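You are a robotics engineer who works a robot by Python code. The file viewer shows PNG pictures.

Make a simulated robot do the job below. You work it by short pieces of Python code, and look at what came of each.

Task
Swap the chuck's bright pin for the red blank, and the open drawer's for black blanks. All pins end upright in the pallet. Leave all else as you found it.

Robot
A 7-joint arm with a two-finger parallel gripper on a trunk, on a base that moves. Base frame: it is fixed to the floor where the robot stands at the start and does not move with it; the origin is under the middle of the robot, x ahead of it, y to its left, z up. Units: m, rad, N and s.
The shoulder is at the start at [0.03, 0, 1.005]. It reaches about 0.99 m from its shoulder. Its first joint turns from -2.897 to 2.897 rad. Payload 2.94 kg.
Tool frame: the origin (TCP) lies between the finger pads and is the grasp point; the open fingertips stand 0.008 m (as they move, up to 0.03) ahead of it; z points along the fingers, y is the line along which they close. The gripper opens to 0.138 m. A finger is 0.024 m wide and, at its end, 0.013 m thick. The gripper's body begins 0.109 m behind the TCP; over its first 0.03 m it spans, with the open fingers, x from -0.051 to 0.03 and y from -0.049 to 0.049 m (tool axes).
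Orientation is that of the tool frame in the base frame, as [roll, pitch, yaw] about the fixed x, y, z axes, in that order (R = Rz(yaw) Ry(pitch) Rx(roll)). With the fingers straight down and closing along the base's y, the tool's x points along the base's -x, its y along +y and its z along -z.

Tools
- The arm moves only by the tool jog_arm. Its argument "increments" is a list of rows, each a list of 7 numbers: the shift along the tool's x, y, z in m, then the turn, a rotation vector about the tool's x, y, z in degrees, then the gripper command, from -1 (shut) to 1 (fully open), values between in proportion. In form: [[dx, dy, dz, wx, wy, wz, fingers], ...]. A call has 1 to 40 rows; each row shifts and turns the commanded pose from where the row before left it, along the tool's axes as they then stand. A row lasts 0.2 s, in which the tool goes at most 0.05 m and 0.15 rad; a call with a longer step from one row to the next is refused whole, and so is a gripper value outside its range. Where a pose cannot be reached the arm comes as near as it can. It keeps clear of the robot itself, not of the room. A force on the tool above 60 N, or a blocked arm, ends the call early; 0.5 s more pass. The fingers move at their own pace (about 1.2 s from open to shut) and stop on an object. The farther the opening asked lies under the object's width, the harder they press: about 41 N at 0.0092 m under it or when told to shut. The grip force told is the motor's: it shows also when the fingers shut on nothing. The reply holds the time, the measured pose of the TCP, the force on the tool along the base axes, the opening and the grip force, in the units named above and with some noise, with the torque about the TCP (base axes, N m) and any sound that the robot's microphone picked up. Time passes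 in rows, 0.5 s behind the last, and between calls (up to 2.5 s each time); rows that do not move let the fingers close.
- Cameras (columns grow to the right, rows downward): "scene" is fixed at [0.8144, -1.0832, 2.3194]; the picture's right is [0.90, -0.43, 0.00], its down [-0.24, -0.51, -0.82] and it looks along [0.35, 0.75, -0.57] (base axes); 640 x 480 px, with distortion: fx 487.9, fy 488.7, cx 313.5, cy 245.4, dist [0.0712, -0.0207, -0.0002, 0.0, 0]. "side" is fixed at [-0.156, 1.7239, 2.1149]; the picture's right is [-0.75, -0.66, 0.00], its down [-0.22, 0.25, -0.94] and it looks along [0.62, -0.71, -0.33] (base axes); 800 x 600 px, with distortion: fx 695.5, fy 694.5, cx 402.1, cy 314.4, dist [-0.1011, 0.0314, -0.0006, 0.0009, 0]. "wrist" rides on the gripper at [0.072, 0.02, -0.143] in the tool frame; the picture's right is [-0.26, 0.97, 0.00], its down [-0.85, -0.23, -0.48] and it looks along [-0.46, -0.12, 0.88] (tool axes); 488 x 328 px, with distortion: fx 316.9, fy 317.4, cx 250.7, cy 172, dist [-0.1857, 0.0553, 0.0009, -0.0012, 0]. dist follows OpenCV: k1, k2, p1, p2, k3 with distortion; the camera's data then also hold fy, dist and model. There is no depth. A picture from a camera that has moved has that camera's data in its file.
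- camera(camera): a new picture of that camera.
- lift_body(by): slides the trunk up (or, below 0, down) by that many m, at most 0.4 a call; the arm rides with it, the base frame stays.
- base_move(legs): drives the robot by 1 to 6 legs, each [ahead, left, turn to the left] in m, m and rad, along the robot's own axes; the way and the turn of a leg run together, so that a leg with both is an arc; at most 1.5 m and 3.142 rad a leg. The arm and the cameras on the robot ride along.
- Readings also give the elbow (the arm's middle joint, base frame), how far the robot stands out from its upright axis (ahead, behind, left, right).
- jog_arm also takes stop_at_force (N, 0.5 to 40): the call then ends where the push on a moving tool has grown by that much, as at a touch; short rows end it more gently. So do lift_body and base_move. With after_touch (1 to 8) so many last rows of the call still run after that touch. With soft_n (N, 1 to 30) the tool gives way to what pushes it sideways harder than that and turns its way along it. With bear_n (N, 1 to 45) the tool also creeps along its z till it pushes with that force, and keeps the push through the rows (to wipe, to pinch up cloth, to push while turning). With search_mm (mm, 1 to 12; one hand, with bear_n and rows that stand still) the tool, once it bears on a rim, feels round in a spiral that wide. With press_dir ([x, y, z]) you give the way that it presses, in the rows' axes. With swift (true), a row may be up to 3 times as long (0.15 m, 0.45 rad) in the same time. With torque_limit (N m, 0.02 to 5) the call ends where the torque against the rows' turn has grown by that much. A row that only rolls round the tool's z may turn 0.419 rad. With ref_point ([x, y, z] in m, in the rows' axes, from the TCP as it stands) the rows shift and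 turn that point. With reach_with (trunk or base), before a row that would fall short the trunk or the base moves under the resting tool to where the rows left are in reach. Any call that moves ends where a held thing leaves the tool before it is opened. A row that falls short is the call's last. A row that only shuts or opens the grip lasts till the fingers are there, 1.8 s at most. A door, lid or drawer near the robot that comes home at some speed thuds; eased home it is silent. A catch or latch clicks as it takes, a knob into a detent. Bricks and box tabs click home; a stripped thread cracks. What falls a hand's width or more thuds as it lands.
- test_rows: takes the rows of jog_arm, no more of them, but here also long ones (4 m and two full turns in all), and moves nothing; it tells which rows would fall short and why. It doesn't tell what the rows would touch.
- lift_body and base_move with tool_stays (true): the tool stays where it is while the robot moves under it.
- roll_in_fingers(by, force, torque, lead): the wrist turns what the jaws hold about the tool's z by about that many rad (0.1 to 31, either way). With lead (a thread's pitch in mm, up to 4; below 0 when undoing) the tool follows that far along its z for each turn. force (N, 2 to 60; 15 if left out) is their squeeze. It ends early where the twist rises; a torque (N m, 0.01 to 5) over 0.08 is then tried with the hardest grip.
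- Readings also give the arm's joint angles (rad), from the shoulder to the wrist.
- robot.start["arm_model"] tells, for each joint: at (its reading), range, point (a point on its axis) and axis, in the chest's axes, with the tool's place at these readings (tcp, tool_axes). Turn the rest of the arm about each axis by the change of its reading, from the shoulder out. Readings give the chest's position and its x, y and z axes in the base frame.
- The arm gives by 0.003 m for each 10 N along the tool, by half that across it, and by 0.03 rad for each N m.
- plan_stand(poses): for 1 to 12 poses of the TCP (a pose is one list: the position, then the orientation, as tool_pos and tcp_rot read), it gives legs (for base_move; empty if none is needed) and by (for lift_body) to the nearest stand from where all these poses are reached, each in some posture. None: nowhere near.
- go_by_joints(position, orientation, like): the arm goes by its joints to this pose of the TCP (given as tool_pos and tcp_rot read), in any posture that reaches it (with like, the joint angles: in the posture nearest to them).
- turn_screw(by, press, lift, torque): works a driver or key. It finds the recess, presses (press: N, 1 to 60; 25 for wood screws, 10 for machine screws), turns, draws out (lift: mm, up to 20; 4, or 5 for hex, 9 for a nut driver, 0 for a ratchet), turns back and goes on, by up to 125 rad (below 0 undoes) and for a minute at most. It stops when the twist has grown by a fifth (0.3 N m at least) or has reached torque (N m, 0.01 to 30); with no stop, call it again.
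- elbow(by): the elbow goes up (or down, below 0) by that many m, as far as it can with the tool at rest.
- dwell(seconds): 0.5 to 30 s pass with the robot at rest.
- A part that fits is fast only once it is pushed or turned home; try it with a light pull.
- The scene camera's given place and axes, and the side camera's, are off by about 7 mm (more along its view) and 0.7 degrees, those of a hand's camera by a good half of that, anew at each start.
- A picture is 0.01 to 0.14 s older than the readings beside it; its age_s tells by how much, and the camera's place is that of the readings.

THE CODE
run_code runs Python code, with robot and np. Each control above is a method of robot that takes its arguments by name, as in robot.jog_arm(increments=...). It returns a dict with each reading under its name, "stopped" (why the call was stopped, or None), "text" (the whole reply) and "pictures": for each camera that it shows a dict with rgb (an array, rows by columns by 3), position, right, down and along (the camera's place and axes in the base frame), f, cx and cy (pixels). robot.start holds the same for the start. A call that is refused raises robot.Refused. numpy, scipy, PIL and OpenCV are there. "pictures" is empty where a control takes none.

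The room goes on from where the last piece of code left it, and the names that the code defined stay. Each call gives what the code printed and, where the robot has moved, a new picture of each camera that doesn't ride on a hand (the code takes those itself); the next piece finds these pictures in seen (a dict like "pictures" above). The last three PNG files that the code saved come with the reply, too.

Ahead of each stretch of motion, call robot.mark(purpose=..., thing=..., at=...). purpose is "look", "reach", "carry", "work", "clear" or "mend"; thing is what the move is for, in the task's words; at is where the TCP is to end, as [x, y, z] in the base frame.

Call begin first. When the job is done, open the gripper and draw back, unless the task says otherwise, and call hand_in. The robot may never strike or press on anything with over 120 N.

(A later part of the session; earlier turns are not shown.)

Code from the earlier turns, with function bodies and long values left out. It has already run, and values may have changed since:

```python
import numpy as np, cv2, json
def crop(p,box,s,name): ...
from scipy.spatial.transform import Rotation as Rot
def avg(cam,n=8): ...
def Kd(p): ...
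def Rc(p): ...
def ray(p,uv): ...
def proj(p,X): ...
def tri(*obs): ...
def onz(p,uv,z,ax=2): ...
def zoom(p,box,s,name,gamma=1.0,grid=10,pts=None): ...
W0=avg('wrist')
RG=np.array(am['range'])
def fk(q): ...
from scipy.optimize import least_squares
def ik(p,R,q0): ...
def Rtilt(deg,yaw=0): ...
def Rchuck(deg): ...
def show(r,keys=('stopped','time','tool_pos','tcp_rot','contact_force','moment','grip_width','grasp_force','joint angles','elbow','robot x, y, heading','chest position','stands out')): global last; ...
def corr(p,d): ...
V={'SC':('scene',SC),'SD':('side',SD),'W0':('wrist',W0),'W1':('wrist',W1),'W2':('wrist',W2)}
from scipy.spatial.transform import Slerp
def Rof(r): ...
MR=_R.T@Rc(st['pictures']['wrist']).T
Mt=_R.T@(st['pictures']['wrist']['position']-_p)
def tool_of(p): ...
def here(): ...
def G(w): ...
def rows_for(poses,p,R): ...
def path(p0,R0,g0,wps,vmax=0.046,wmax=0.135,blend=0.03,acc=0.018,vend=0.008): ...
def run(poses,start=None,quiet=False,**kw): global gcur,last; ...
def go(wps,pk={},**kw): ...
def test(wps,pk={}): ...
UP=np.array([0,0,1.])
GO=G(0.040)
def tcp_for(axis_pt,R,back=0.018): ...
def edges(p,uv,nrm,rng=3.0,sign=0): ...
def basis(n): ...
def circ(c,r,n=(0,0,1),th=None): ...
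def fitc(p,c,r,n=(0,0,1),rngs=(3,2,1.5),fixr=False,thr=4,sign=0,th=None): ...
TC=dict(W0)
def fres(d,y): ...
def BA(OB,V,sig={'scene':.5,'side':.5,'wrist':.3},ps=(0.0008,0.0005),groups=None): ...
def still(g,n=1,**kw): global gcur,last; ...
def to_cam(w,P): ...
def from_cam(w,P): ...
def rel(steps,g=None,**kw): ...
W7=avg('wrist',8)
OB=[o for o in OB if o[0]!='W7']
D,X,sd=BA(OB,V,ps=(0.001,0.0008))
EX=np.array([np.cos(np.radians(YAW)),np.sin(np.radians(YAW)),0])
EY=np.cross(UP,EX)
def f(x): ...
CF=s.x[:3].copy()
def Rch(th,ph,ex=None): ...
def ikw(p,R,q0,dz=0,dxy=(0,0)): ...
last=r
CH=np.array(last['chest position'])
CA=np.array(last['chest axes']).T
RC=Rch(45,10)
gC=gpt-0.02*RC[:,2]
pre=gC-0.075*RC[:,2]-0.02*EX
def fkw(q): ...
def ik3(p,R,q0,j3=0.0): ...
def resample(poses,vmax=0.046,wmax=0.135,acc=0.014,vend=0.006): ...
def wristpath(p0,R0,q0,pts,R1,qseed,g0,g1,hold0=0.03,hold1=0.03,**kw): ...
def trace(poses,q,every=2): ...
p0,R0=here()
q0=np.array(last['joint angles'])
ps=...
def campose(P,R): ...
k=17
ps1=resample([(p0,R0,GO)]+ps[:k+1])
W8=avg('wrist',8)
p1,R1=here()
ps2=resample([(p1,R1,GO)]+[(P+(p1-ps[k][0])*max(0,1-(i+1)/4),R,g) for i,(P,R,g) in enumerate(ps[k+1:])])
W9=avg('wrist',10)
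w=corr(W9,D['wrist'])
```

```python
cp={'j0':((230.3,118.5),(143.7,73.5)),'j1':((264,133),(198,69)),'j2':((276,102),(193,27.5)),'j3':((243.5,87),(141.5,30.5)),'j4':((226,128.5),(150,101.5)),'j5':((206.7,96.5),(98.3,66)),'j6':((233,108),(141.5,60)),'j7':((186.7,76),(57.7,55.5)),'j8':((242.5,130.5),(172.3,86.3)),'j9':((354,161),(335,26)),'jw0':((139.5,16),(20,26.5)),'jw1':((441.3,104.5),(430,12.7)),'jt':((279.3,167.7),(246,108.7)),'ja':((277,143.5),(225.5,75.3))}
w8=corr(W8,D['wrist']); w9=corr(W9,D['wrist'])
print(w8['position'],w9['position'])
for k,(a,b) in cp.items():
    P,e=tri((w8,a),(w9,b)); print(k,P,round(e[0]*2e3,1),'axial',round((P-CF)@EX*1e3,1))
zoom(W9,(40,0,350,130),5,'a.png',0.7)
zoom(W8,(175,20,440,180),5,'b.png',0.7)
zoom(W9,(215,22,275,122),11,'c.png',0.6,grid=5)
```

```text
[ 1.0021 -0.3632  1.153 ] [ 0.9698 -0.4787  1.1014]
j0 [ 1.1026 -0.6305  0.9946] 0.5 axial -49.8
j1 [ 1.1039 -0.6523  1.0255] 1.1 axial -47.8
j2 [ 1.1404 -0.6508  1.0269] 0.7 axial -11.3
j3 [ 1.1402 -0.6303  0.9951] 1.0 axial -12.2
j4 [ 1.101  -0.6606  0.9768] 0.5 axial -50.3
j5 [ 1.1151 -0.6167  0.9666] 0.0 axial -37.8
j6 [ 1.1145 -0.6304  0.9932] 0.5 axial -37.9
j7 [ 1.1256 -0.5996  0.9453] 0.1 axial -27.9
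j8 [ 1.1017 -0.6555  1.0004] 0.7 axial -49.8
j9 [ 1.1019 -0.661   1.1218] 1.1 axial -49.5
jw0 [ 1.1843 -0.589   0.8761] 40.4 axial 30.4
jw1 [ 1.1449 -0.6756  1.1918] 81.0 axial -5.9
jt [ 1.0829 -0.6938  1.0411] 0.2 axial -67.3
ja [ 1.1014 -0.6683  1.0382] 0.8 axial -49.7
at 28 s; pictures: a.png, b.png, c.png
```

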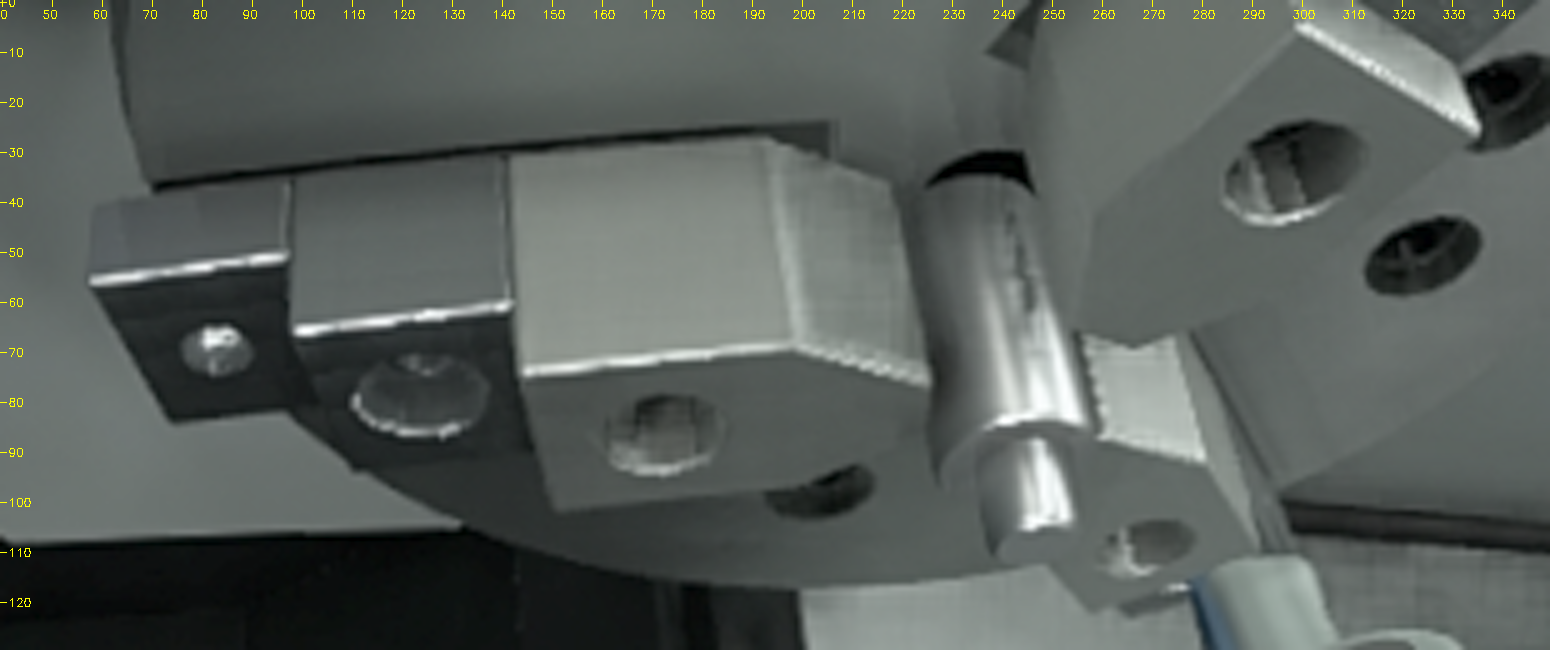

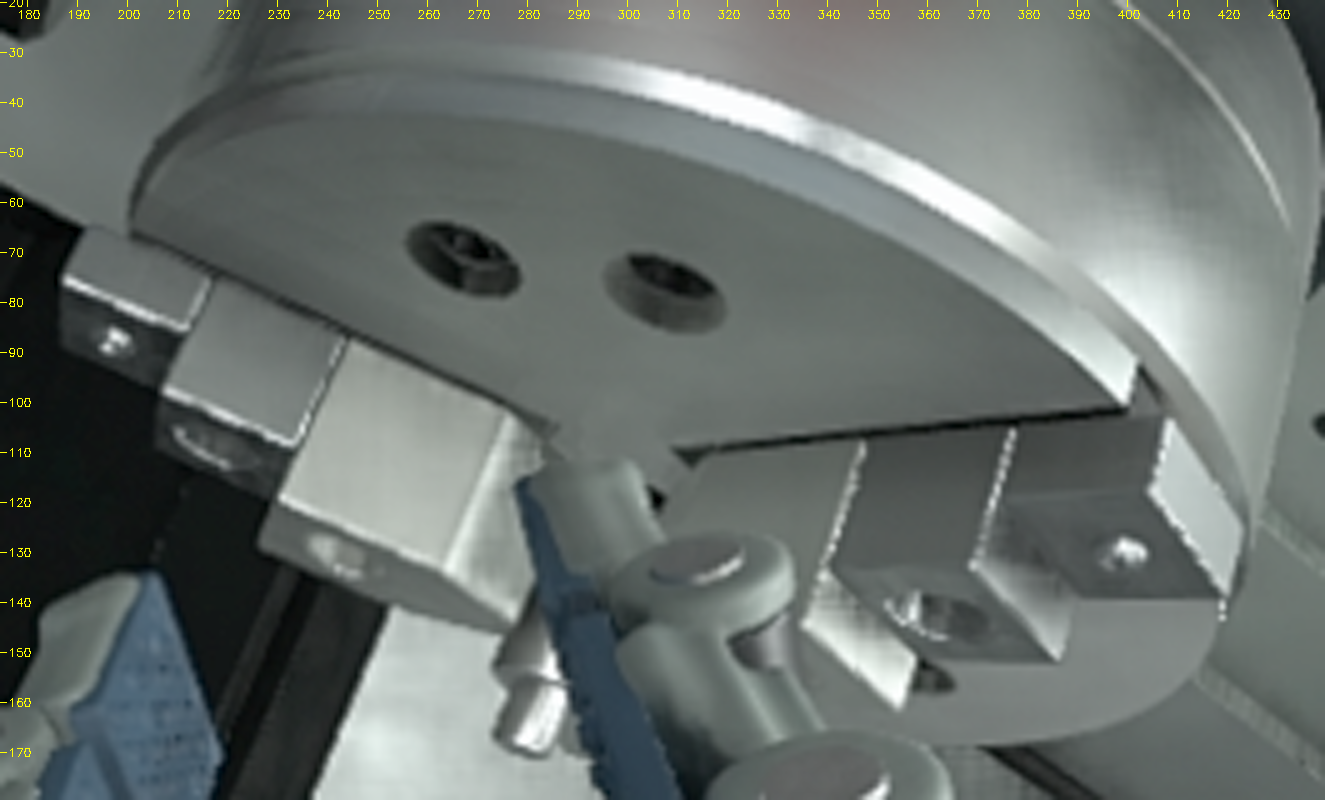

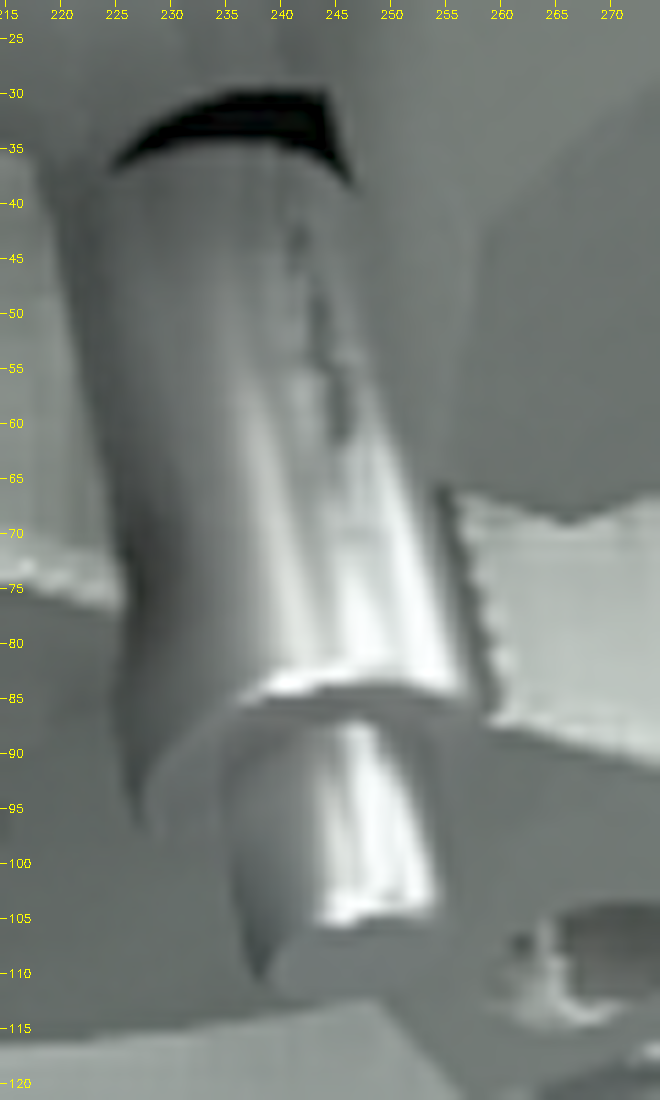

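```python
def onplane(p,uv,P0,n):
    o,v=ray(p,uv); return o+v*((P0-o)@n)/(v@n)
JP=CF-0.0498*EX; cs=[]; E=[]
for uv in [(172.3,86.3),(297.8,33.8),(268.7,109.3)]:
    c,r,md,n,e=fitc(w9,onplane(w9,uv,JP,EX),0.0085,EX,rngs=(2,1.5,1.2),thr=3); cs.append(c); E+=list(e); print(c,r,md,n)
cs=np.array(cs); JC=cs.mean(0); print('centre',JC,np.linalg.norm(cs-JC,axis=1),np.degrees(np.arctan2((cs-JC)@UP,(cs-JC)@EY)))
for L in (0.005,0.008,0.01,0.012,0.02,0.022,0.024): print(L,proj(w9,JC-L*EX),proj(w8,JC-L*EX))
def pinmodel(tip,ax,neck=0.013,rn=0.0065): return np.vstack([circ(tip,rn,ax),circ(tip+neck*ax,.0125,ax),circ(tip+.06*ax,.0125,ax)])
M=pinmodel(JC-0.022*EX,EX)
zoom(W9,(140,10,330,125),8,'a.png',0.6,pts=np.vstack([proj(w9,M[::2]),E]))
zoom(W8,(255,110,315,180),12,'b.png',0.6,pts=proj(w8,M[::2]),grid=5)
w7=corr(W7,D['wrist']+D['W7'])
zoom(W7,(120,0,440,125),5,'c.png',0.8,pts=proj(w7,np.vstack([pinmodel(X[k],-UP) for k in ('P0','P1','P2')])[::2]))
```

```text
[ 1.1017 -0.6549  1.0013] 0.00884330082011791 0.21537394162997997 42
[ 1.1017 -0.6549  1.0979] 0.009020481879130746 0.18266704731662092 50
[ 1.0988 -0.7399  1.0487] 0.009699636580227822 0.1305073582143896 43
centre [ 1.1007 -0.6832  1.0493] [0.0558 0.0562 0.0567] [ -59.4426   59.7528 -179.4551]
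0.005 [[247.5183  85.0456]] [[287.8899 155.8421]]
0.008 [[248.2705  88.3397]] [[286.9487 158.2889]]
0.01 [[248.7761  90.5558]] [[286.3185 159.9261]]
0.012 [[249.285   92.7879]] [[285.686 161.568]]
0.02 [[251.3534 101.8781]] [[283.1344 168.1827]]
0.022 [[251.8787 104.1912]] [[282.4911 169.8478]]
0.024 [[252.4074 106.5205]] [[281.8457 171.5175]]
at 28 s; pictures: a.png, b.png, c.png
```

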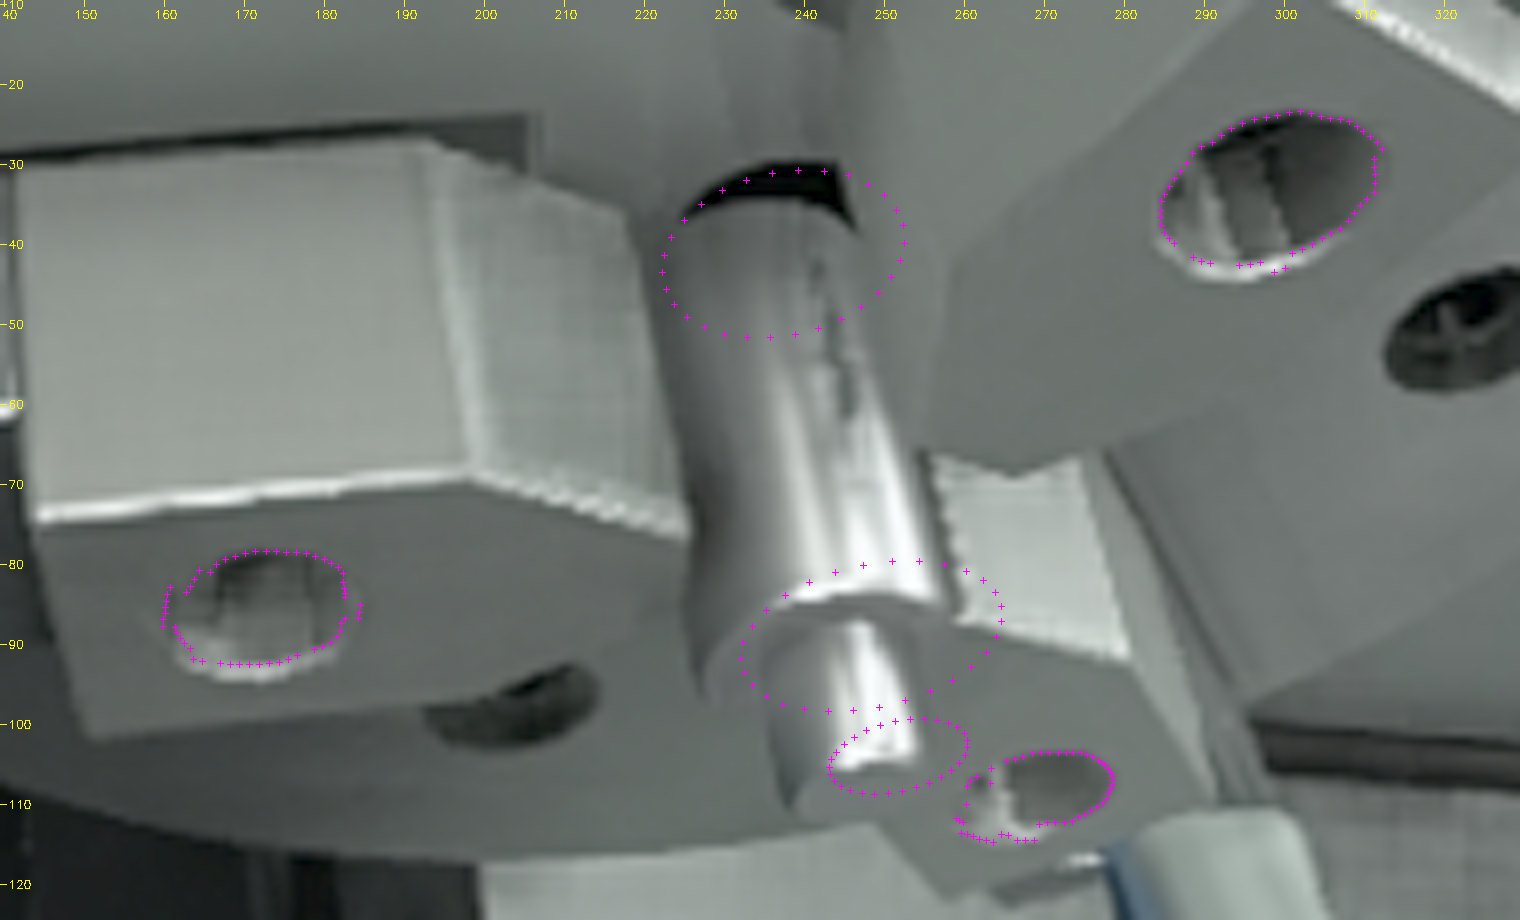

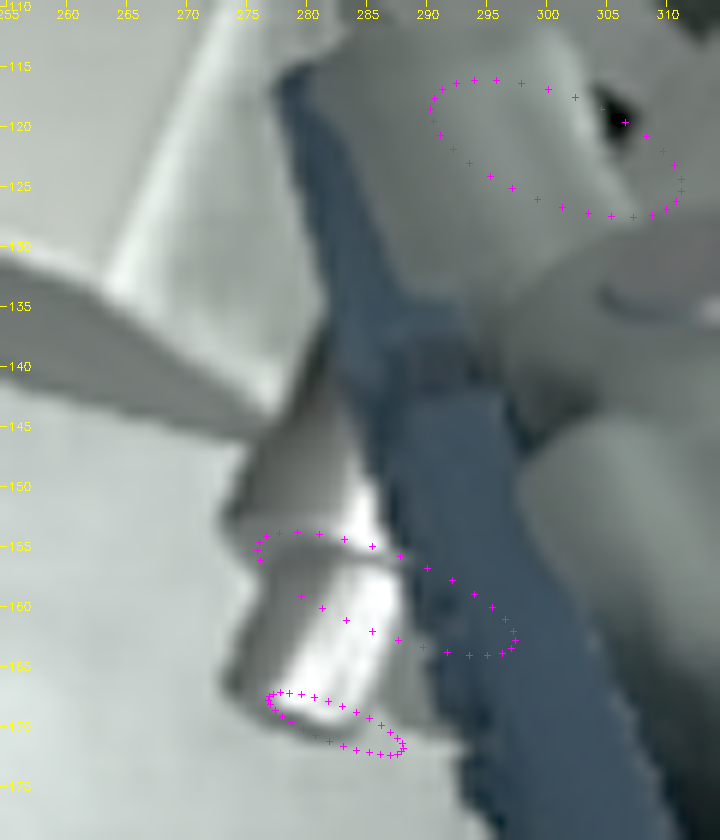

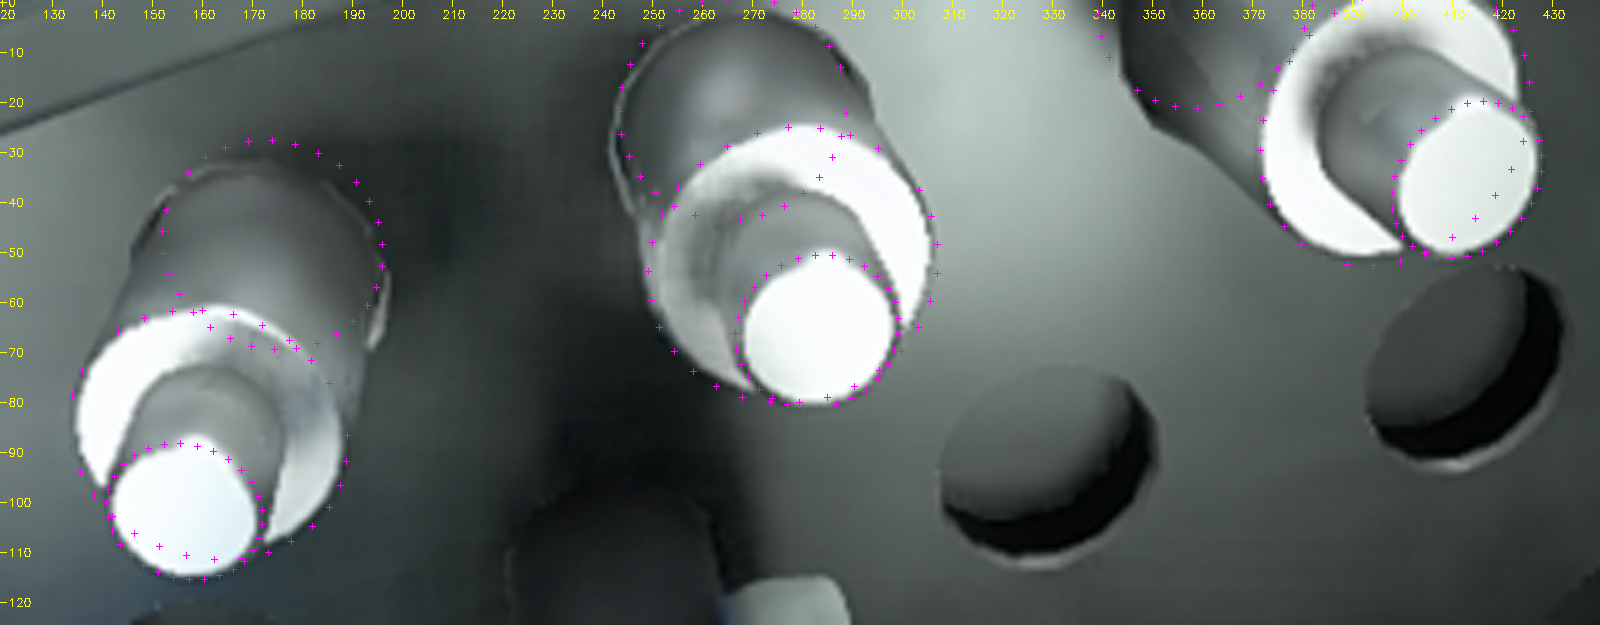

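```python
def sil(p,c0,c1,r,side):
    ax=(c1-c0)/np.linalg.norm(c1-c0); v=p['position']-c0; v=v-ax*(v@ax); d=np.linalg.norm(v); v/=d; n=np.cross(ax,v)
    o=r*(v*r/d+side*n*np.sqrt(1-(r/d)**2)); return np.linspace(c0+o,c1+o,120)
def cdist(C,u):
    A=C[:-1];B=C[1:];AB=B-A;t=np.clip(((u-A)*AB).sum(1)/((AB**2).sum(1)+1e-12),0,1);Dv=u-(A+t[:,None]*AB);i=np.argmin((Dv**2).sum(1))
    return np.linalg.norm(Dv[i])*np.sign(AB[i,0]*Dv[i,1]-AB[i,1]*Dv[i,0])
TH=np.linspace(0,2*np.pi,181)
def curves(p,tip,ax,neck=0.013,rn=0.0065,L=0.06):
    s=tip+neck*ax; e=tip+L*ax
    return dict(tip=circ(tip+.0005*ax,rn,ax,TH),sh=circ(s+.0005*ax,.0125,ax,TH),rear=circ(e-.0007*ax,.0125,ax,TH),bL=sil(p,s,e,.0125,1),bR=sil(p,s,e,.0125,-1),nL=sil(p,tip,s,rn,1),nR=sil(p,tip,s,rn,-1))
c=curves(w9,JC-.022*EX,EX); print(proj(w9,c['bL'][[0]]),proj(w9,c['bR'][[0]]))
ob9=dict(bL=[(225,85),(226,91)],bR=[(256.7,82),(255,75)],sh=[(248,83.2),(241,84),(254,83.8),(234,87),(229,92)],nL=[(235,93),(236,103),(237,108)],nR=[(253,96),(254,102)],tip=[(249,104.3),(244,105.3),(239.5,108.5)],rear=[(238,34.3),(232,34.6),(242,35)])
ob8=dict(bL=[(279.5,139.5),(276,146.5),(273,151.5)],nL=[(275.7,159.5),(273,165.5)],nR=[(287.5,161),(285.3,168)],tip=[(276,169.7),(281,171)],sh=[(273.3,154)])
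flip=proj(w9,c['bL'][[0]])[0,0]>proj(w9,c['bR'][[0]])[0,0]
def f(x):
    ax=EX+x[3]*EY+x[4]*UP; ax/=np.linalg.norm(ax); r=[]
    for p,ob,sg in ((w9,ob9,.5),(w8,ob8,.8)):
        c=curves(p,x[:3],ax)
        for k,pts in ob.items():
            kk=k if not(flip and k[-1] in 'LR') else k[:-1]+('R' if k[-1]=='L' else 'L')
            C=proj(p,c[kk]); r+=[cdist(C,np.array(u,float))/sg for u in pts]
    return np.r_[r,x[3]/.015,x[4]/.015]
s=least_squares(f,[1.079,-0.686,1.045,0,0],x_scale=1e-3,loss='soft_l1'); print(s.x,s.fun.round(1),np.sqrt(np.diag(np.linalg.inv(s.jac.T@s.jac))))
tipC=s.x[:3].copy(); axC=EX+s.x[3]*EY+s.x[4]*UP; axC/=np.linalg.norm(axC)
d=tipC-JC; print('rel axial,ey,z',d@EX,d@EY,d[2])
zoom(W9,(205,15,290,125),10,'a.png',0.6,pts=np.vstack([proj(w9,v[::5]) for v in curves(w9,tipC,axC).values()]))
zoom(W8,(255,110,315,180),12,'b.png',0.6,pts=np.vstack([proj(w8,v[::8]) for v in curves(w8,tipC,axC).values()]),grid=5)
for uv in [(225.5,76),(256,66),(265.5,68.5),(259,87),(280,91.5),(257.5,121.5),(198,69)]:
    d=onplane(w9,uv,JP,EX)-JC; print(uv,'r',round(np.hypot(d@EY,d[2])*1e3,1),'ang',np.degrees(np.arctan2(d[2],d@EY)).round())
```

```text
[[264.6176  85.225 ]] [[232.2373  92.6915]]
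[ 1.0767 -0.6821  1.0447  0.0285  0.0108] [ 0.5  0.1 -2.  -2.  -0.7 -0.7 -1.1  0.2  1.9  4.3 -0.9 -1.   0.4 -0.3  1.6  1.9  2.7 -0.1  0.1 -0.6  2.   1.1 -0.  -0.1 -0.4 -0.9  0.1  0.9  1.3 -0.1  1.9
  0.7] [0.001  0.0017 0.0005 0.0172 0.0121]
rel axial,ey,z -0.024097968375434115 0.00033685146815046115 -0.004570532462671695
(225.5, 76) r 17.9 ang -38.0
(256, 66) r 17.0 ang 47.0
(265.5, 68.5) r 17.9 ang 76.0
(259, 87) r 16.8 ang 164.0
(280, 91.5) r 38.3 ang 153.0
(257.5, 121.5) r 75.2 ang -167.0
(198, 69) r 40.9 ang -35.0
at 28 s; pictures: a.png, b.png
```

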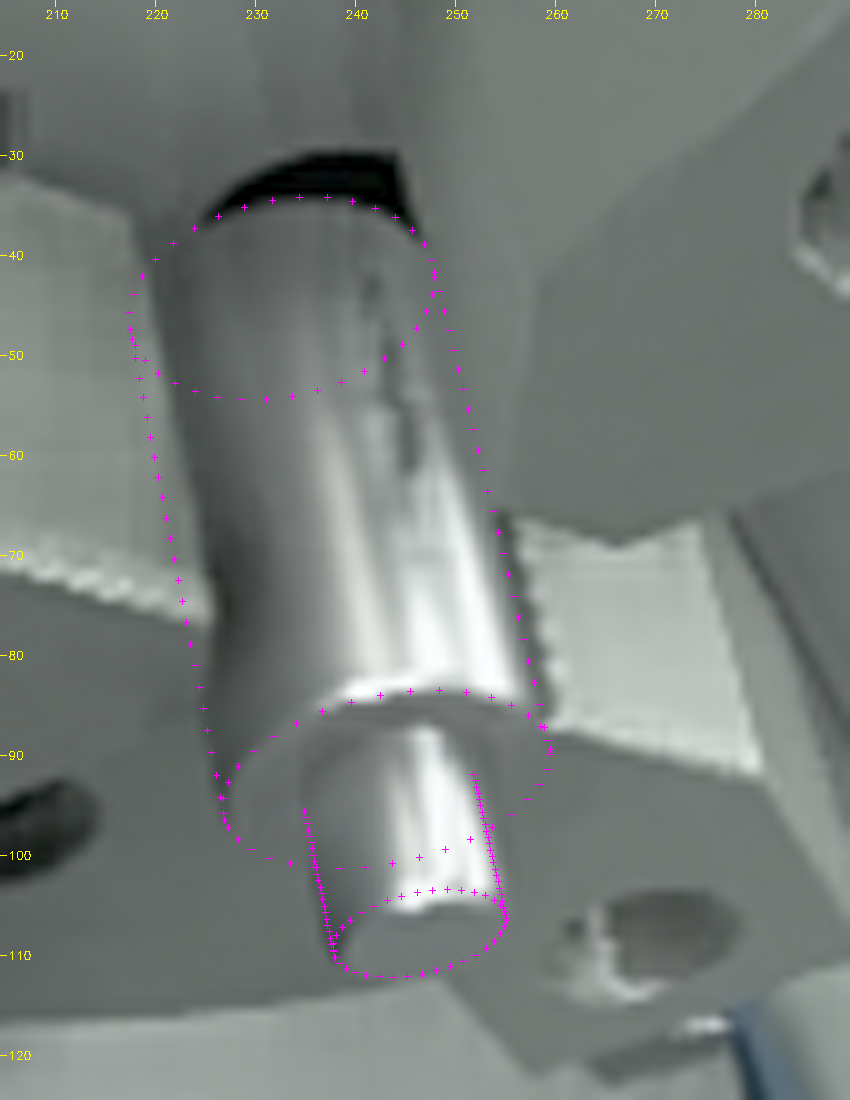

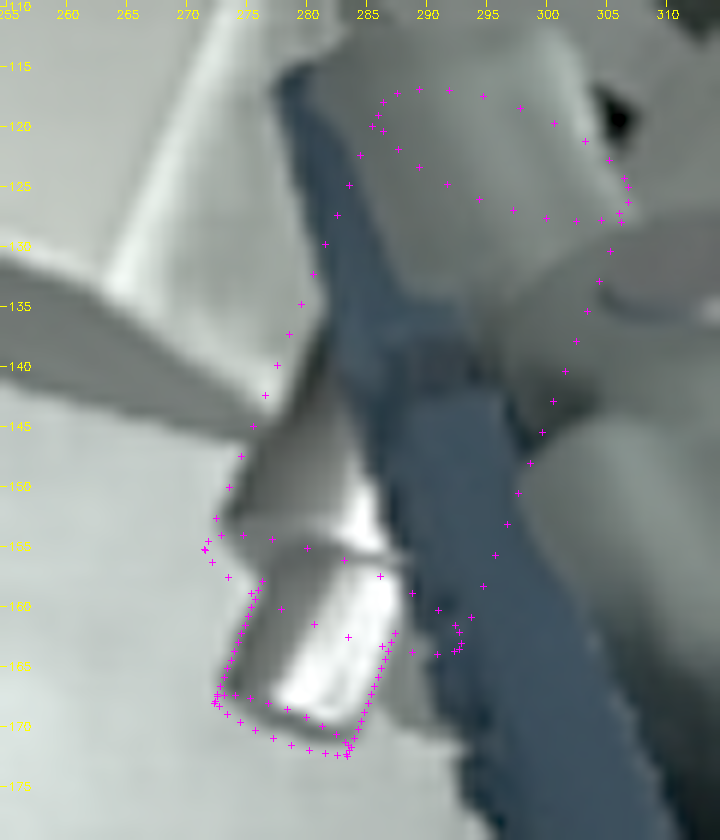

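```python
AXP=JC-0.001*EY-0.0046*UP   # pin axis at the jaws' front plane
CORN=np.array([0.012,0,0.029])
def chuck_tcp(gap,R=RC,axp=None): return (AXP if axp is None else axp)-gap*EX-R@CORN
q=np.array(last['joint angles']); edge=np.array([0.67,-0.415])
for gap in (0.013,0.002,0.03,0.05):
    q,e=ikw(chuck_tcp(gap),RC,q); pts=fkw(q)[2]; a,b=pts[3][:2],pts[5][:2]; u=(b-a)/np.linalg.norm(b-a); v=edge-a
    print(gap,chuck_tcp(gap),q,e,pts[3],pts[5],'edge dist',abs(u[0]*v[1]-u[1]*v[0]))
p1,R1=here(); nr=chuck_tcp(0.013)
wps=[(nr-0.022*EX+0.008*EY,RC,GO,0.02),(nr,RC,GO)]
test([(chuck_tcp(0.0),RC,GO)])
robot.mark(purpose='reach',thing="chuck's bright pin",at=chuck_tcp(0.002).tolist())
go(wps,pk=dict(acc=0.009,vend=0.004))
W10=avg('wrist',10); V['W10']=('wrist',W10); w10=corr(W10,D['wrist'])
zoom(W10,(0,0,488,328),3,'a.png',0.8,grid=20,pts=np.vstack([proj(w10,v[::8]) for v in curves(w10,tipC,axC).values()]+[proj(w10,circ(c,.009,EX)[::3]) for c in cs]))
zoom(W10,(185,30,315,190),7,'b.png',0.7)
```

```text
0.013 [ 1.0592 -0.6709  1.0468] [ 1.57  1.77  1.49  0.83 -0.65 -0.13  0.69] 0.0 [ 0.6331 -0.2267  1.1492] [ 0.8713 -0.4757  1.0789] edge dist 0.1034886194367036
0.002 [ 1.0702 -0.6713  1.0468] [ 1.53  1.78  1.52  0.78 -0.66 -0.11  0.69] 0.0 [ 0.6472 -0.2243  1.1467] [ 0.8829 -0.4763  1.079 ] edge dist 0.11359708652433581
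0.03 [ 1.0422 -0.6703  1.0468] [ 1.62  1.76  1.47  0.89 -0.64 -0.14  0.69] 0.0 [ 0.6154 -0.2289  1.152 ] [ 0.8561 -0.4752  1.0809] edge dist 0.09105388070216189
0.05 [ 1.0222 -0.6696  1.0468] [ 1.68  1.76  1.46  0.96 -0.64 -0.14  0.69] 0.0 [ 0.5941 -0.2295  1.1517] [ 0.8376 -0.4728  1.0797] edge dist 0.07760661248668482
every row is in reach
t 29.1 n 6 p [ 1.0624 -0.6691  1.0477] err mm [3.2 1.9 0.9] deg [-0.25 -0.03  0.09] F [-0.4, -0.1, 0.0] M [-0.01, 0.04, -0.01] w 0.04 0.1 ["joints allow a turn about the tool's z of: [4.538, -6.283]"]
   q [1.562, 1.768, 1.487, 0.827, -0.689, -0.131, 0.74] elbow [0.6359, -0.2282, 1.152] chest [0.5637, 0.1246, 1.2231]
at 29 s; pictures: scene, side, a.png, b.png
```

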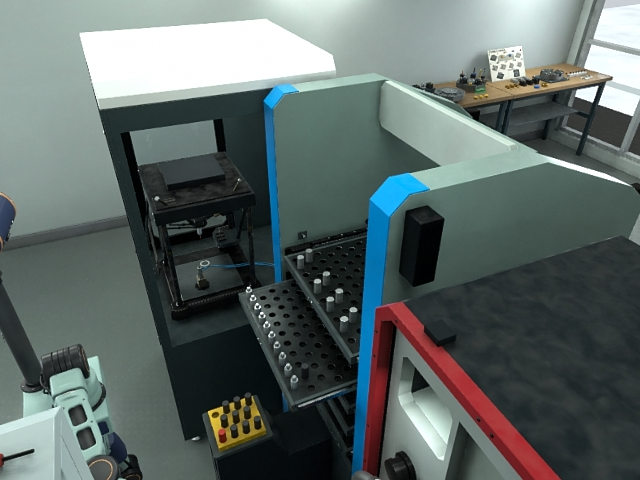

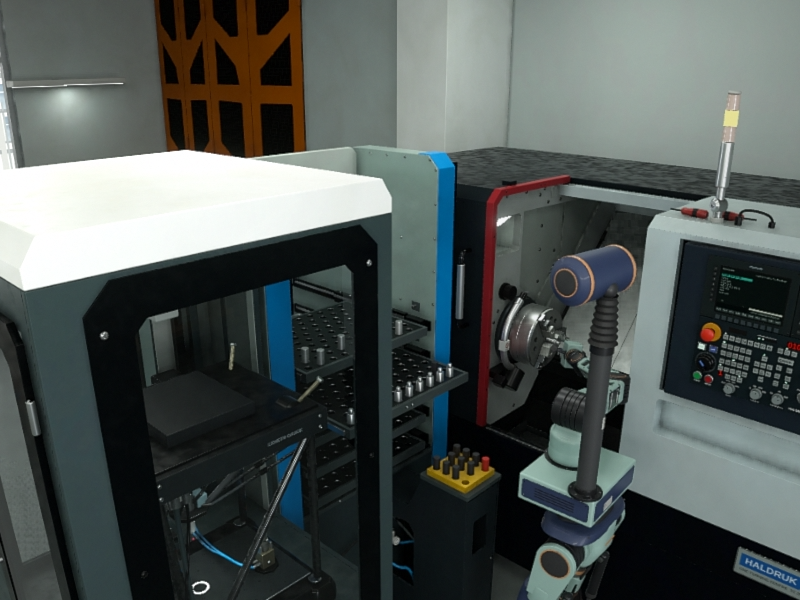

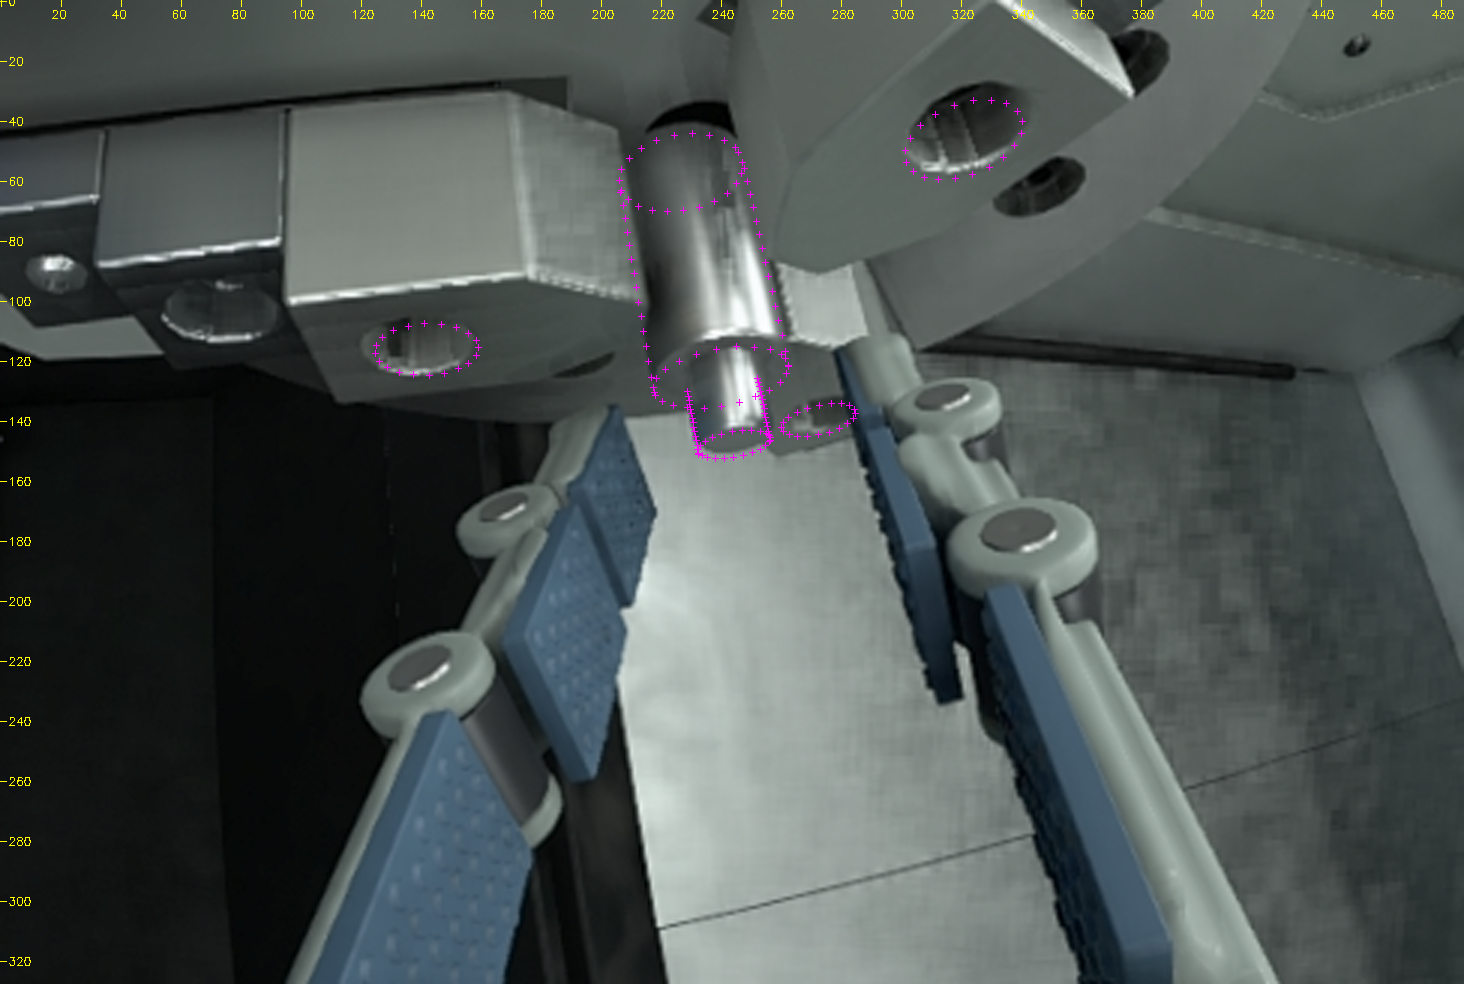

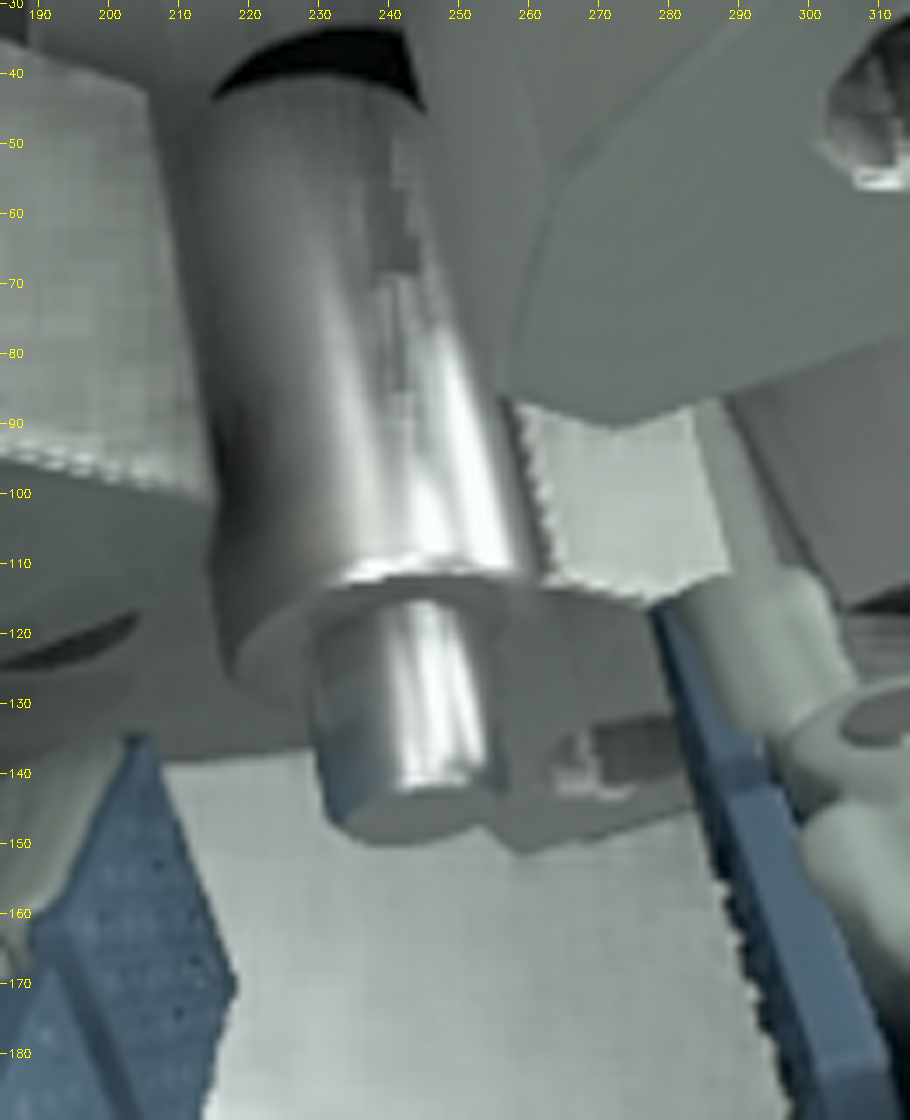

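```python
OB=[o for o in OB if o[1][0]!='j']
c10=dict(j0=(95.5,100),j1=(175,91),j2=(168,30.5),j3=(95,36),j4=(111.5,134),j5=(32.3,88),j6=(93,80),j9=(377.5,31.5),ja=(215,100.5))
for k,(a,b) in cp.items():
    if k in ('jw0','jw1','jt','j8'): continue
    OB+=[('W8',k,a),('W9',k,b)]+([('W10',k,c10[k])] if k in c10 else [])
OB+=[('W8','jb',(197.5,87.5)),('W9','jb',(83,69.3)),('W10','jb',(18.5,91)),('W9','jw',(430,12.7)),('W10','jw',(451.5,15))]
OB+=[('W9','jr',(257.5,121.5)),('W10','jr',(259,151.7)),('W9','ju',(265.5,68.5)),('W10','ju',(272.5,91)),('W9','js',(205.3,23.7)),('W10','js',(188,25))]
for i,uv in enumerate([(139.5,115),(321.5,42),(274,137.5)]):
    c,r,md,n,e=fitc(w10,onplane(w10,uv,JP,EX),0.0092,EX,rngs=(2,1.5,1.2),thr=3); print(c,r,md,n,proj(w10,c))
    OB+=[('W9','jh%d'%i,tuple(proj(w9,cs[i])[0])),('W10','jh%d'%i,tuple(proj(w10,c)[0]))]
D2,X2,sd=BA(OB,V,sig={'scene':.5,'side':.5,'wrist':.35},ps=(0.001,0.0008)); print(D2['wrist'],sd[:6],D2['W8'],D2['W9'],D2['W10'])
for k in X2:
    if k[0]=='j' or k in('C0','P0','H2_1'): print(k,X2[k],round((X2[k]-CF)@EX*1e3,1))
w8,w9,w10=[corr(V[v][1],D2['wrist']+D2[v]) for v in ('W8','W9','W10')]
ob10=dict(bL=[(214.8,108),(215.5,116),(217,124)],bR=[(258.5,105),(255,90)],sh=[(246,111.3),(238,112.3),(254,111.7),(228,116),(221,122)],nL=[(229,125),(229.7,137),(231,145)],nR=[(255.5,130),(257,140)],tip=[(247,141.7),(241,142.7),(235,149),(241,150.3),(248,149.3)],rear=[(231,40),(222,41.3),(240,41.5)])
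def f(x):
    ax=EX+x[3]*EY+x[4]*UP; ax/=np.linalg.norm(ax); r=[]
    for p,ob,sg in ((w9,ob9,.6),(w8,ob8,1.),(w10,ob10,.6)):
        c=curves(p,x[:3],ax,neck=x[5])
        for k,pts in ob.items():
            kk=k if not(flip and k[-1] in 'LR') else k[:-1]+('R' if k[-1]=='L' else 'L')
            C=proj(p,c[kk]); r+=[cdist(C,np.array(u,float))/sg for u in pts]
    return np.r_[r,x[3]/.01,x[4]/.01,(x[5]-.013)/.001]
s=least_squares(f,[1.079,-0.686,1.045,0,0,.013],x_scale=1e-3,loss='soft_l1'); print(s.x,s.fun.round(1))
tipC=s.x[:3].copy(); axC=EX+s.x[3]*EY+s.x[4]*UP; axC/=np.linalg.norm(axC)
jp=np.mean([(X2[k]-CF)@EX for k in ('j0','j1','j4','j9','ja','jh0','jh1')]); JP=CF+jp*EX
cs2=np.array([onplane(w9,proj(w9,X2['jh%d'%i])[0],JP,EX) for i in range(3)]); JC=cs2.mean(0); print('JC',JC,np.linalg.norm(cs2-JC,axis=1))
d=tipC-JC; print('rel axial,ey,z',d@EX,d@EY,d[2])
wt=corr(TC,D2['wrist'])
corner=from_cam(w10,to_cam(wt,CORN)); d=corner-JC; print('corner',corner,d@EX,d@EY,d[2])
zoom(W10,(185,30,315,190),7,'b.png',0.7,pts=np.vstack([proj(w10,v[::6]) for v in curves(w10,tipC,axC,neck=s.x[5]).values()]))
```

```text
[ 1.1018 -0.6528  1.0009] 0.009788712637196722 0.23598954671024805 48 [[138.9267 115.1463]]
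[ 1.1018 -0.6517  1.0994] 0.009052942265965874 0.23466049014305235 47 [[322.9967  41.4595]]
[ 1.0989 -0.7367  1.0504] 0.008990184093974913 0.19987584856214707 32 [[273.2888 137.5487]]
rms 0.6850074600892941 max 3.3640171884075016 finger [0.0118 0.0072 0.028  0.0332 0.0009]
[-0.004  -0.0008  0.0002  0.0016  0.0006  0.009 ] [0.0015 0.0014 0.0011 0.0003 0.0006 0.0012] [ 0.0004  0.0001 -0.0003 -0.0001  0.0008  0.0001] [-0.0008 -0.0004  0.0014 -0.0001 -0.0011 -0.0011] [ 0.0004  0.0005 -0.0009 -0.0002  0.0002  0.001 ]
C0 [0.976  0.0901 0.8518] -201.4
H2_1 [ 1.2557 -0.0874  1.0582] 84.2
P0 [ 1.2079 -0.1126  1.106 ] 37.4
j0 [ 1.0997 -0.6253  0.998 ] -52.9
j1 [ 1.1003 -0.6448  1.0286] -51.6
j2 [ 1.1358 -0.6436  1.0298] -16.2
j3 [ 1.1361 -0.6246  0.9988] -16.5
j4 [ 1.0977 -0.6534  0.9813] -53.9
j5 [ 1.112  -0.6117  0.9709] -41.1
j6 [ 1.1112 -0.6253  0.9967] -41.4
j7 [ 1.1223 -0.5952  0.9498] -31.3
j9 [ 1.0987 -0.6543  1.1222] -52.8
ja [ 1.098  -0.6614  1.0409] -53.3
jb [ 1.1225 -0.6175  0.9503] -30.3
jh0 [ 1.0962 -0.6453  1.0066] -55.6
jh1 [ 1.0999 -0.6498  1.0985] -51.8
jh2 [ 1.0979 -0.7349  1.0502] -50.9
jr [ 1.0954 -0.7471  1.0347] -52.9
js [ 1.1438 -0.6539  1.0363] -7.8
ju [ 1.0941 -0.6657  1.0693] -57.1
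jw [ 1.3216 -1.0189  1.3378] 182.6
[ 1.0767 -0.6803  1.0456  0.0433  0.0065  0.0137] [ 0.5  0.1 -1.8 -1.8 -0.4 -0.5 -0.6  0.2  1.6  3.3 -1.  -1.1  0.1 -0.6  0.   0.   0.9 -0.2  0.1 -0.6  1.8  1.1  0.1 -0.1 -0.4 -0.5 -0.1 -0.6 -0.1  0.7  1.2
 -0.1  0.1 -2.7 -2.6  0.  -0.1  0.1  0.7  2.8  1.  -1.9 -2.3  1.8  0.7  1.   0.5  1.4  0.3  0.1 -0.2  0.3 -0.7  4.3  0.7  0.7]
JC [ 1.0977 -0.6757  1.0515] [0.0541 0.0546 0.0549]
rel axial,ey,z -0.02081667468880335 -0.005375389836563578 -0.0058699430572670686
corner [ 1.091  -0.6828  1.045 ] -0.006360815598075285 -0.007298435652723807 -0.006439477864167653
at 29 s; pictures: b.png
```

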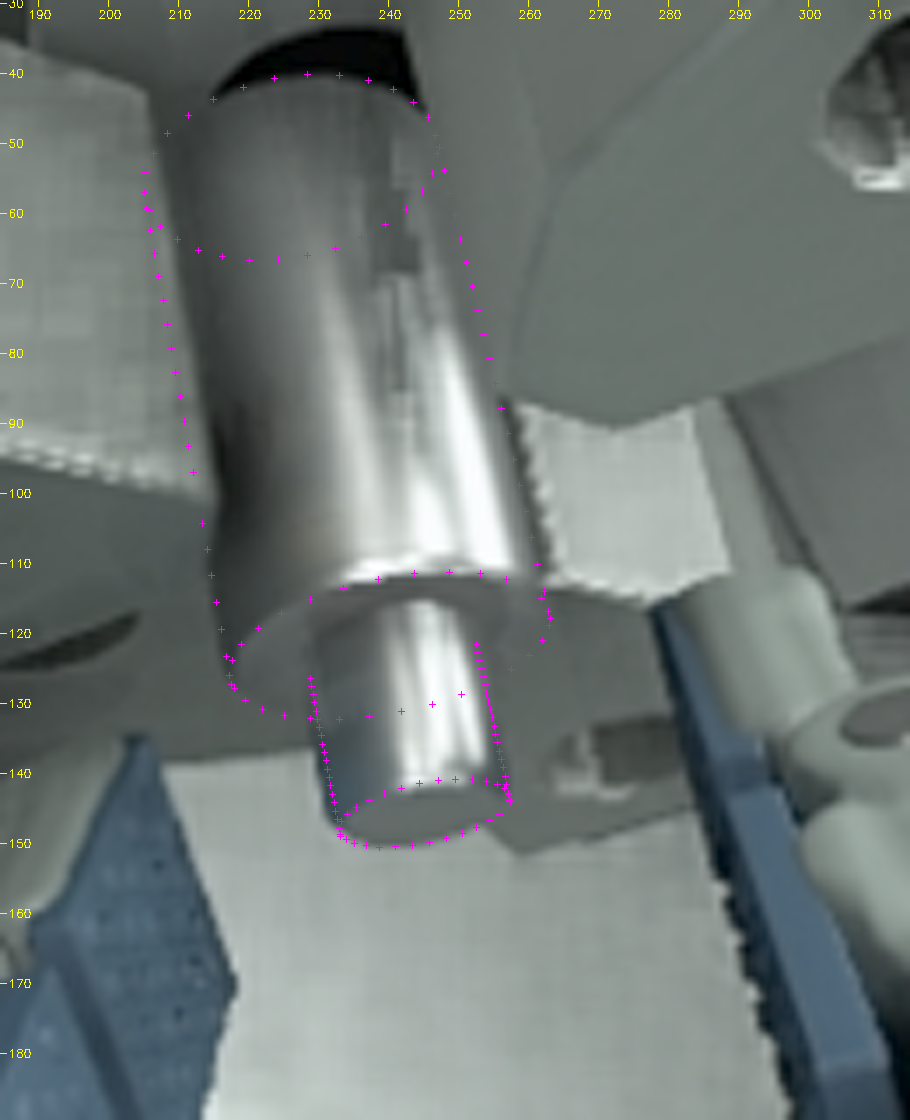

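```python
D.update(D2); X.update(X2)
u=np.cos(np.radians(10))*EY+np.sin(np.radians(10))*UP
d=-0.003*EX+0.0025*u
robot.mark(purpose='reach',thing="chuck's bright pin",at=(here()[0]+d).tolist())
rel([d*0.6,d],g=[G(0.033),G(0.030)])
W11=avg('wrist',10); V['W11']=('wrist',W11)
def track(pa,pb,uvs,h=7):
    A=cv2.cvtColor(pa['rgb'],cv2.COLOR_RGB2GRAY);B=cv2.cvtColor(pb['rgb'],cv2.COLOR_RGB2GRAY)
    q,s,e=cv2.calcOpticalFlowPyrLK(A,B,np.array(uvs,np.float32).reshape(-1,1,2),None,winSize=(2*h+1,2*h+1),maxLevel=2,criteria=(3,50,0.001)); return q[:,0].astype(float)
def locate(p,P,uv,sp=0.002,sr=0.001,su=0.3):
    b=corr(p,D['wrist'])
    f=lambda d:np.r_[((proj(corr(b,d),P)-uv)/su).ravel(),d[:3]/sr,d[3:]/sp]
    s=least_squares(f,np.zeros(6),x_scale=1e-3,loss='soft_l1'); print('locate',(s.x*1e3).round(1),'res',np.abs(s.fun[:-6]*su).mean().round(2),np.abs(s.fun[:-6]*su).max().round(2)); return corr(b,s.x)
ks=['j0','j1','j2','j3','j4','j5','j6','j9','jb','js','jw','ju','jh1']
uv=track(W10,W11,proj(w10,[X[k] for k in ks])); w11=locate(W11,[X[k] for k in ks],uv)
C13=np.array([0.012,0,0.030]); corner=from_cam(w11,to_cam(wt,C13)); d=corner-(tipC+0.0137*axC); print('corner vs shoulder centre: axial,u,closing',d@EX,d@u,d@RC[:,1])
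zoom(W11,(170,60,330,200),6,'b.png',0.7,pts=np.vstack([proj(w11,v[::6]) for v in curves(w11,tipC,axC,neck=.0137).values()]+[proj(wt,[C13+[0,y,0] for y in np.linspace(-.015,.015,13)])]))
```

```text
t 29.6 n 2 p [ 1.0583 -0.6667  1.0479] err mm [-1.2 -0.2 -0.3] deg [ 0.05 -0.1  -0.19] F [-0.3, -0.3, -0.6] M [-0.01, -0.01, 0.02] w 0.0299 0.1 ["joints allow a turn about the tool's z of: [4.538, -6.283]"]
locate [-0.8  0.   0.6  0.1 -0.6  0.7] res 0.27 1.95
corner vs shoulder centre: axial,u,closing -0.0020023235419884024 -0.0006216174860144508 0.00025587532662875077
at 30 s; pictures: scene, side, b.png
```

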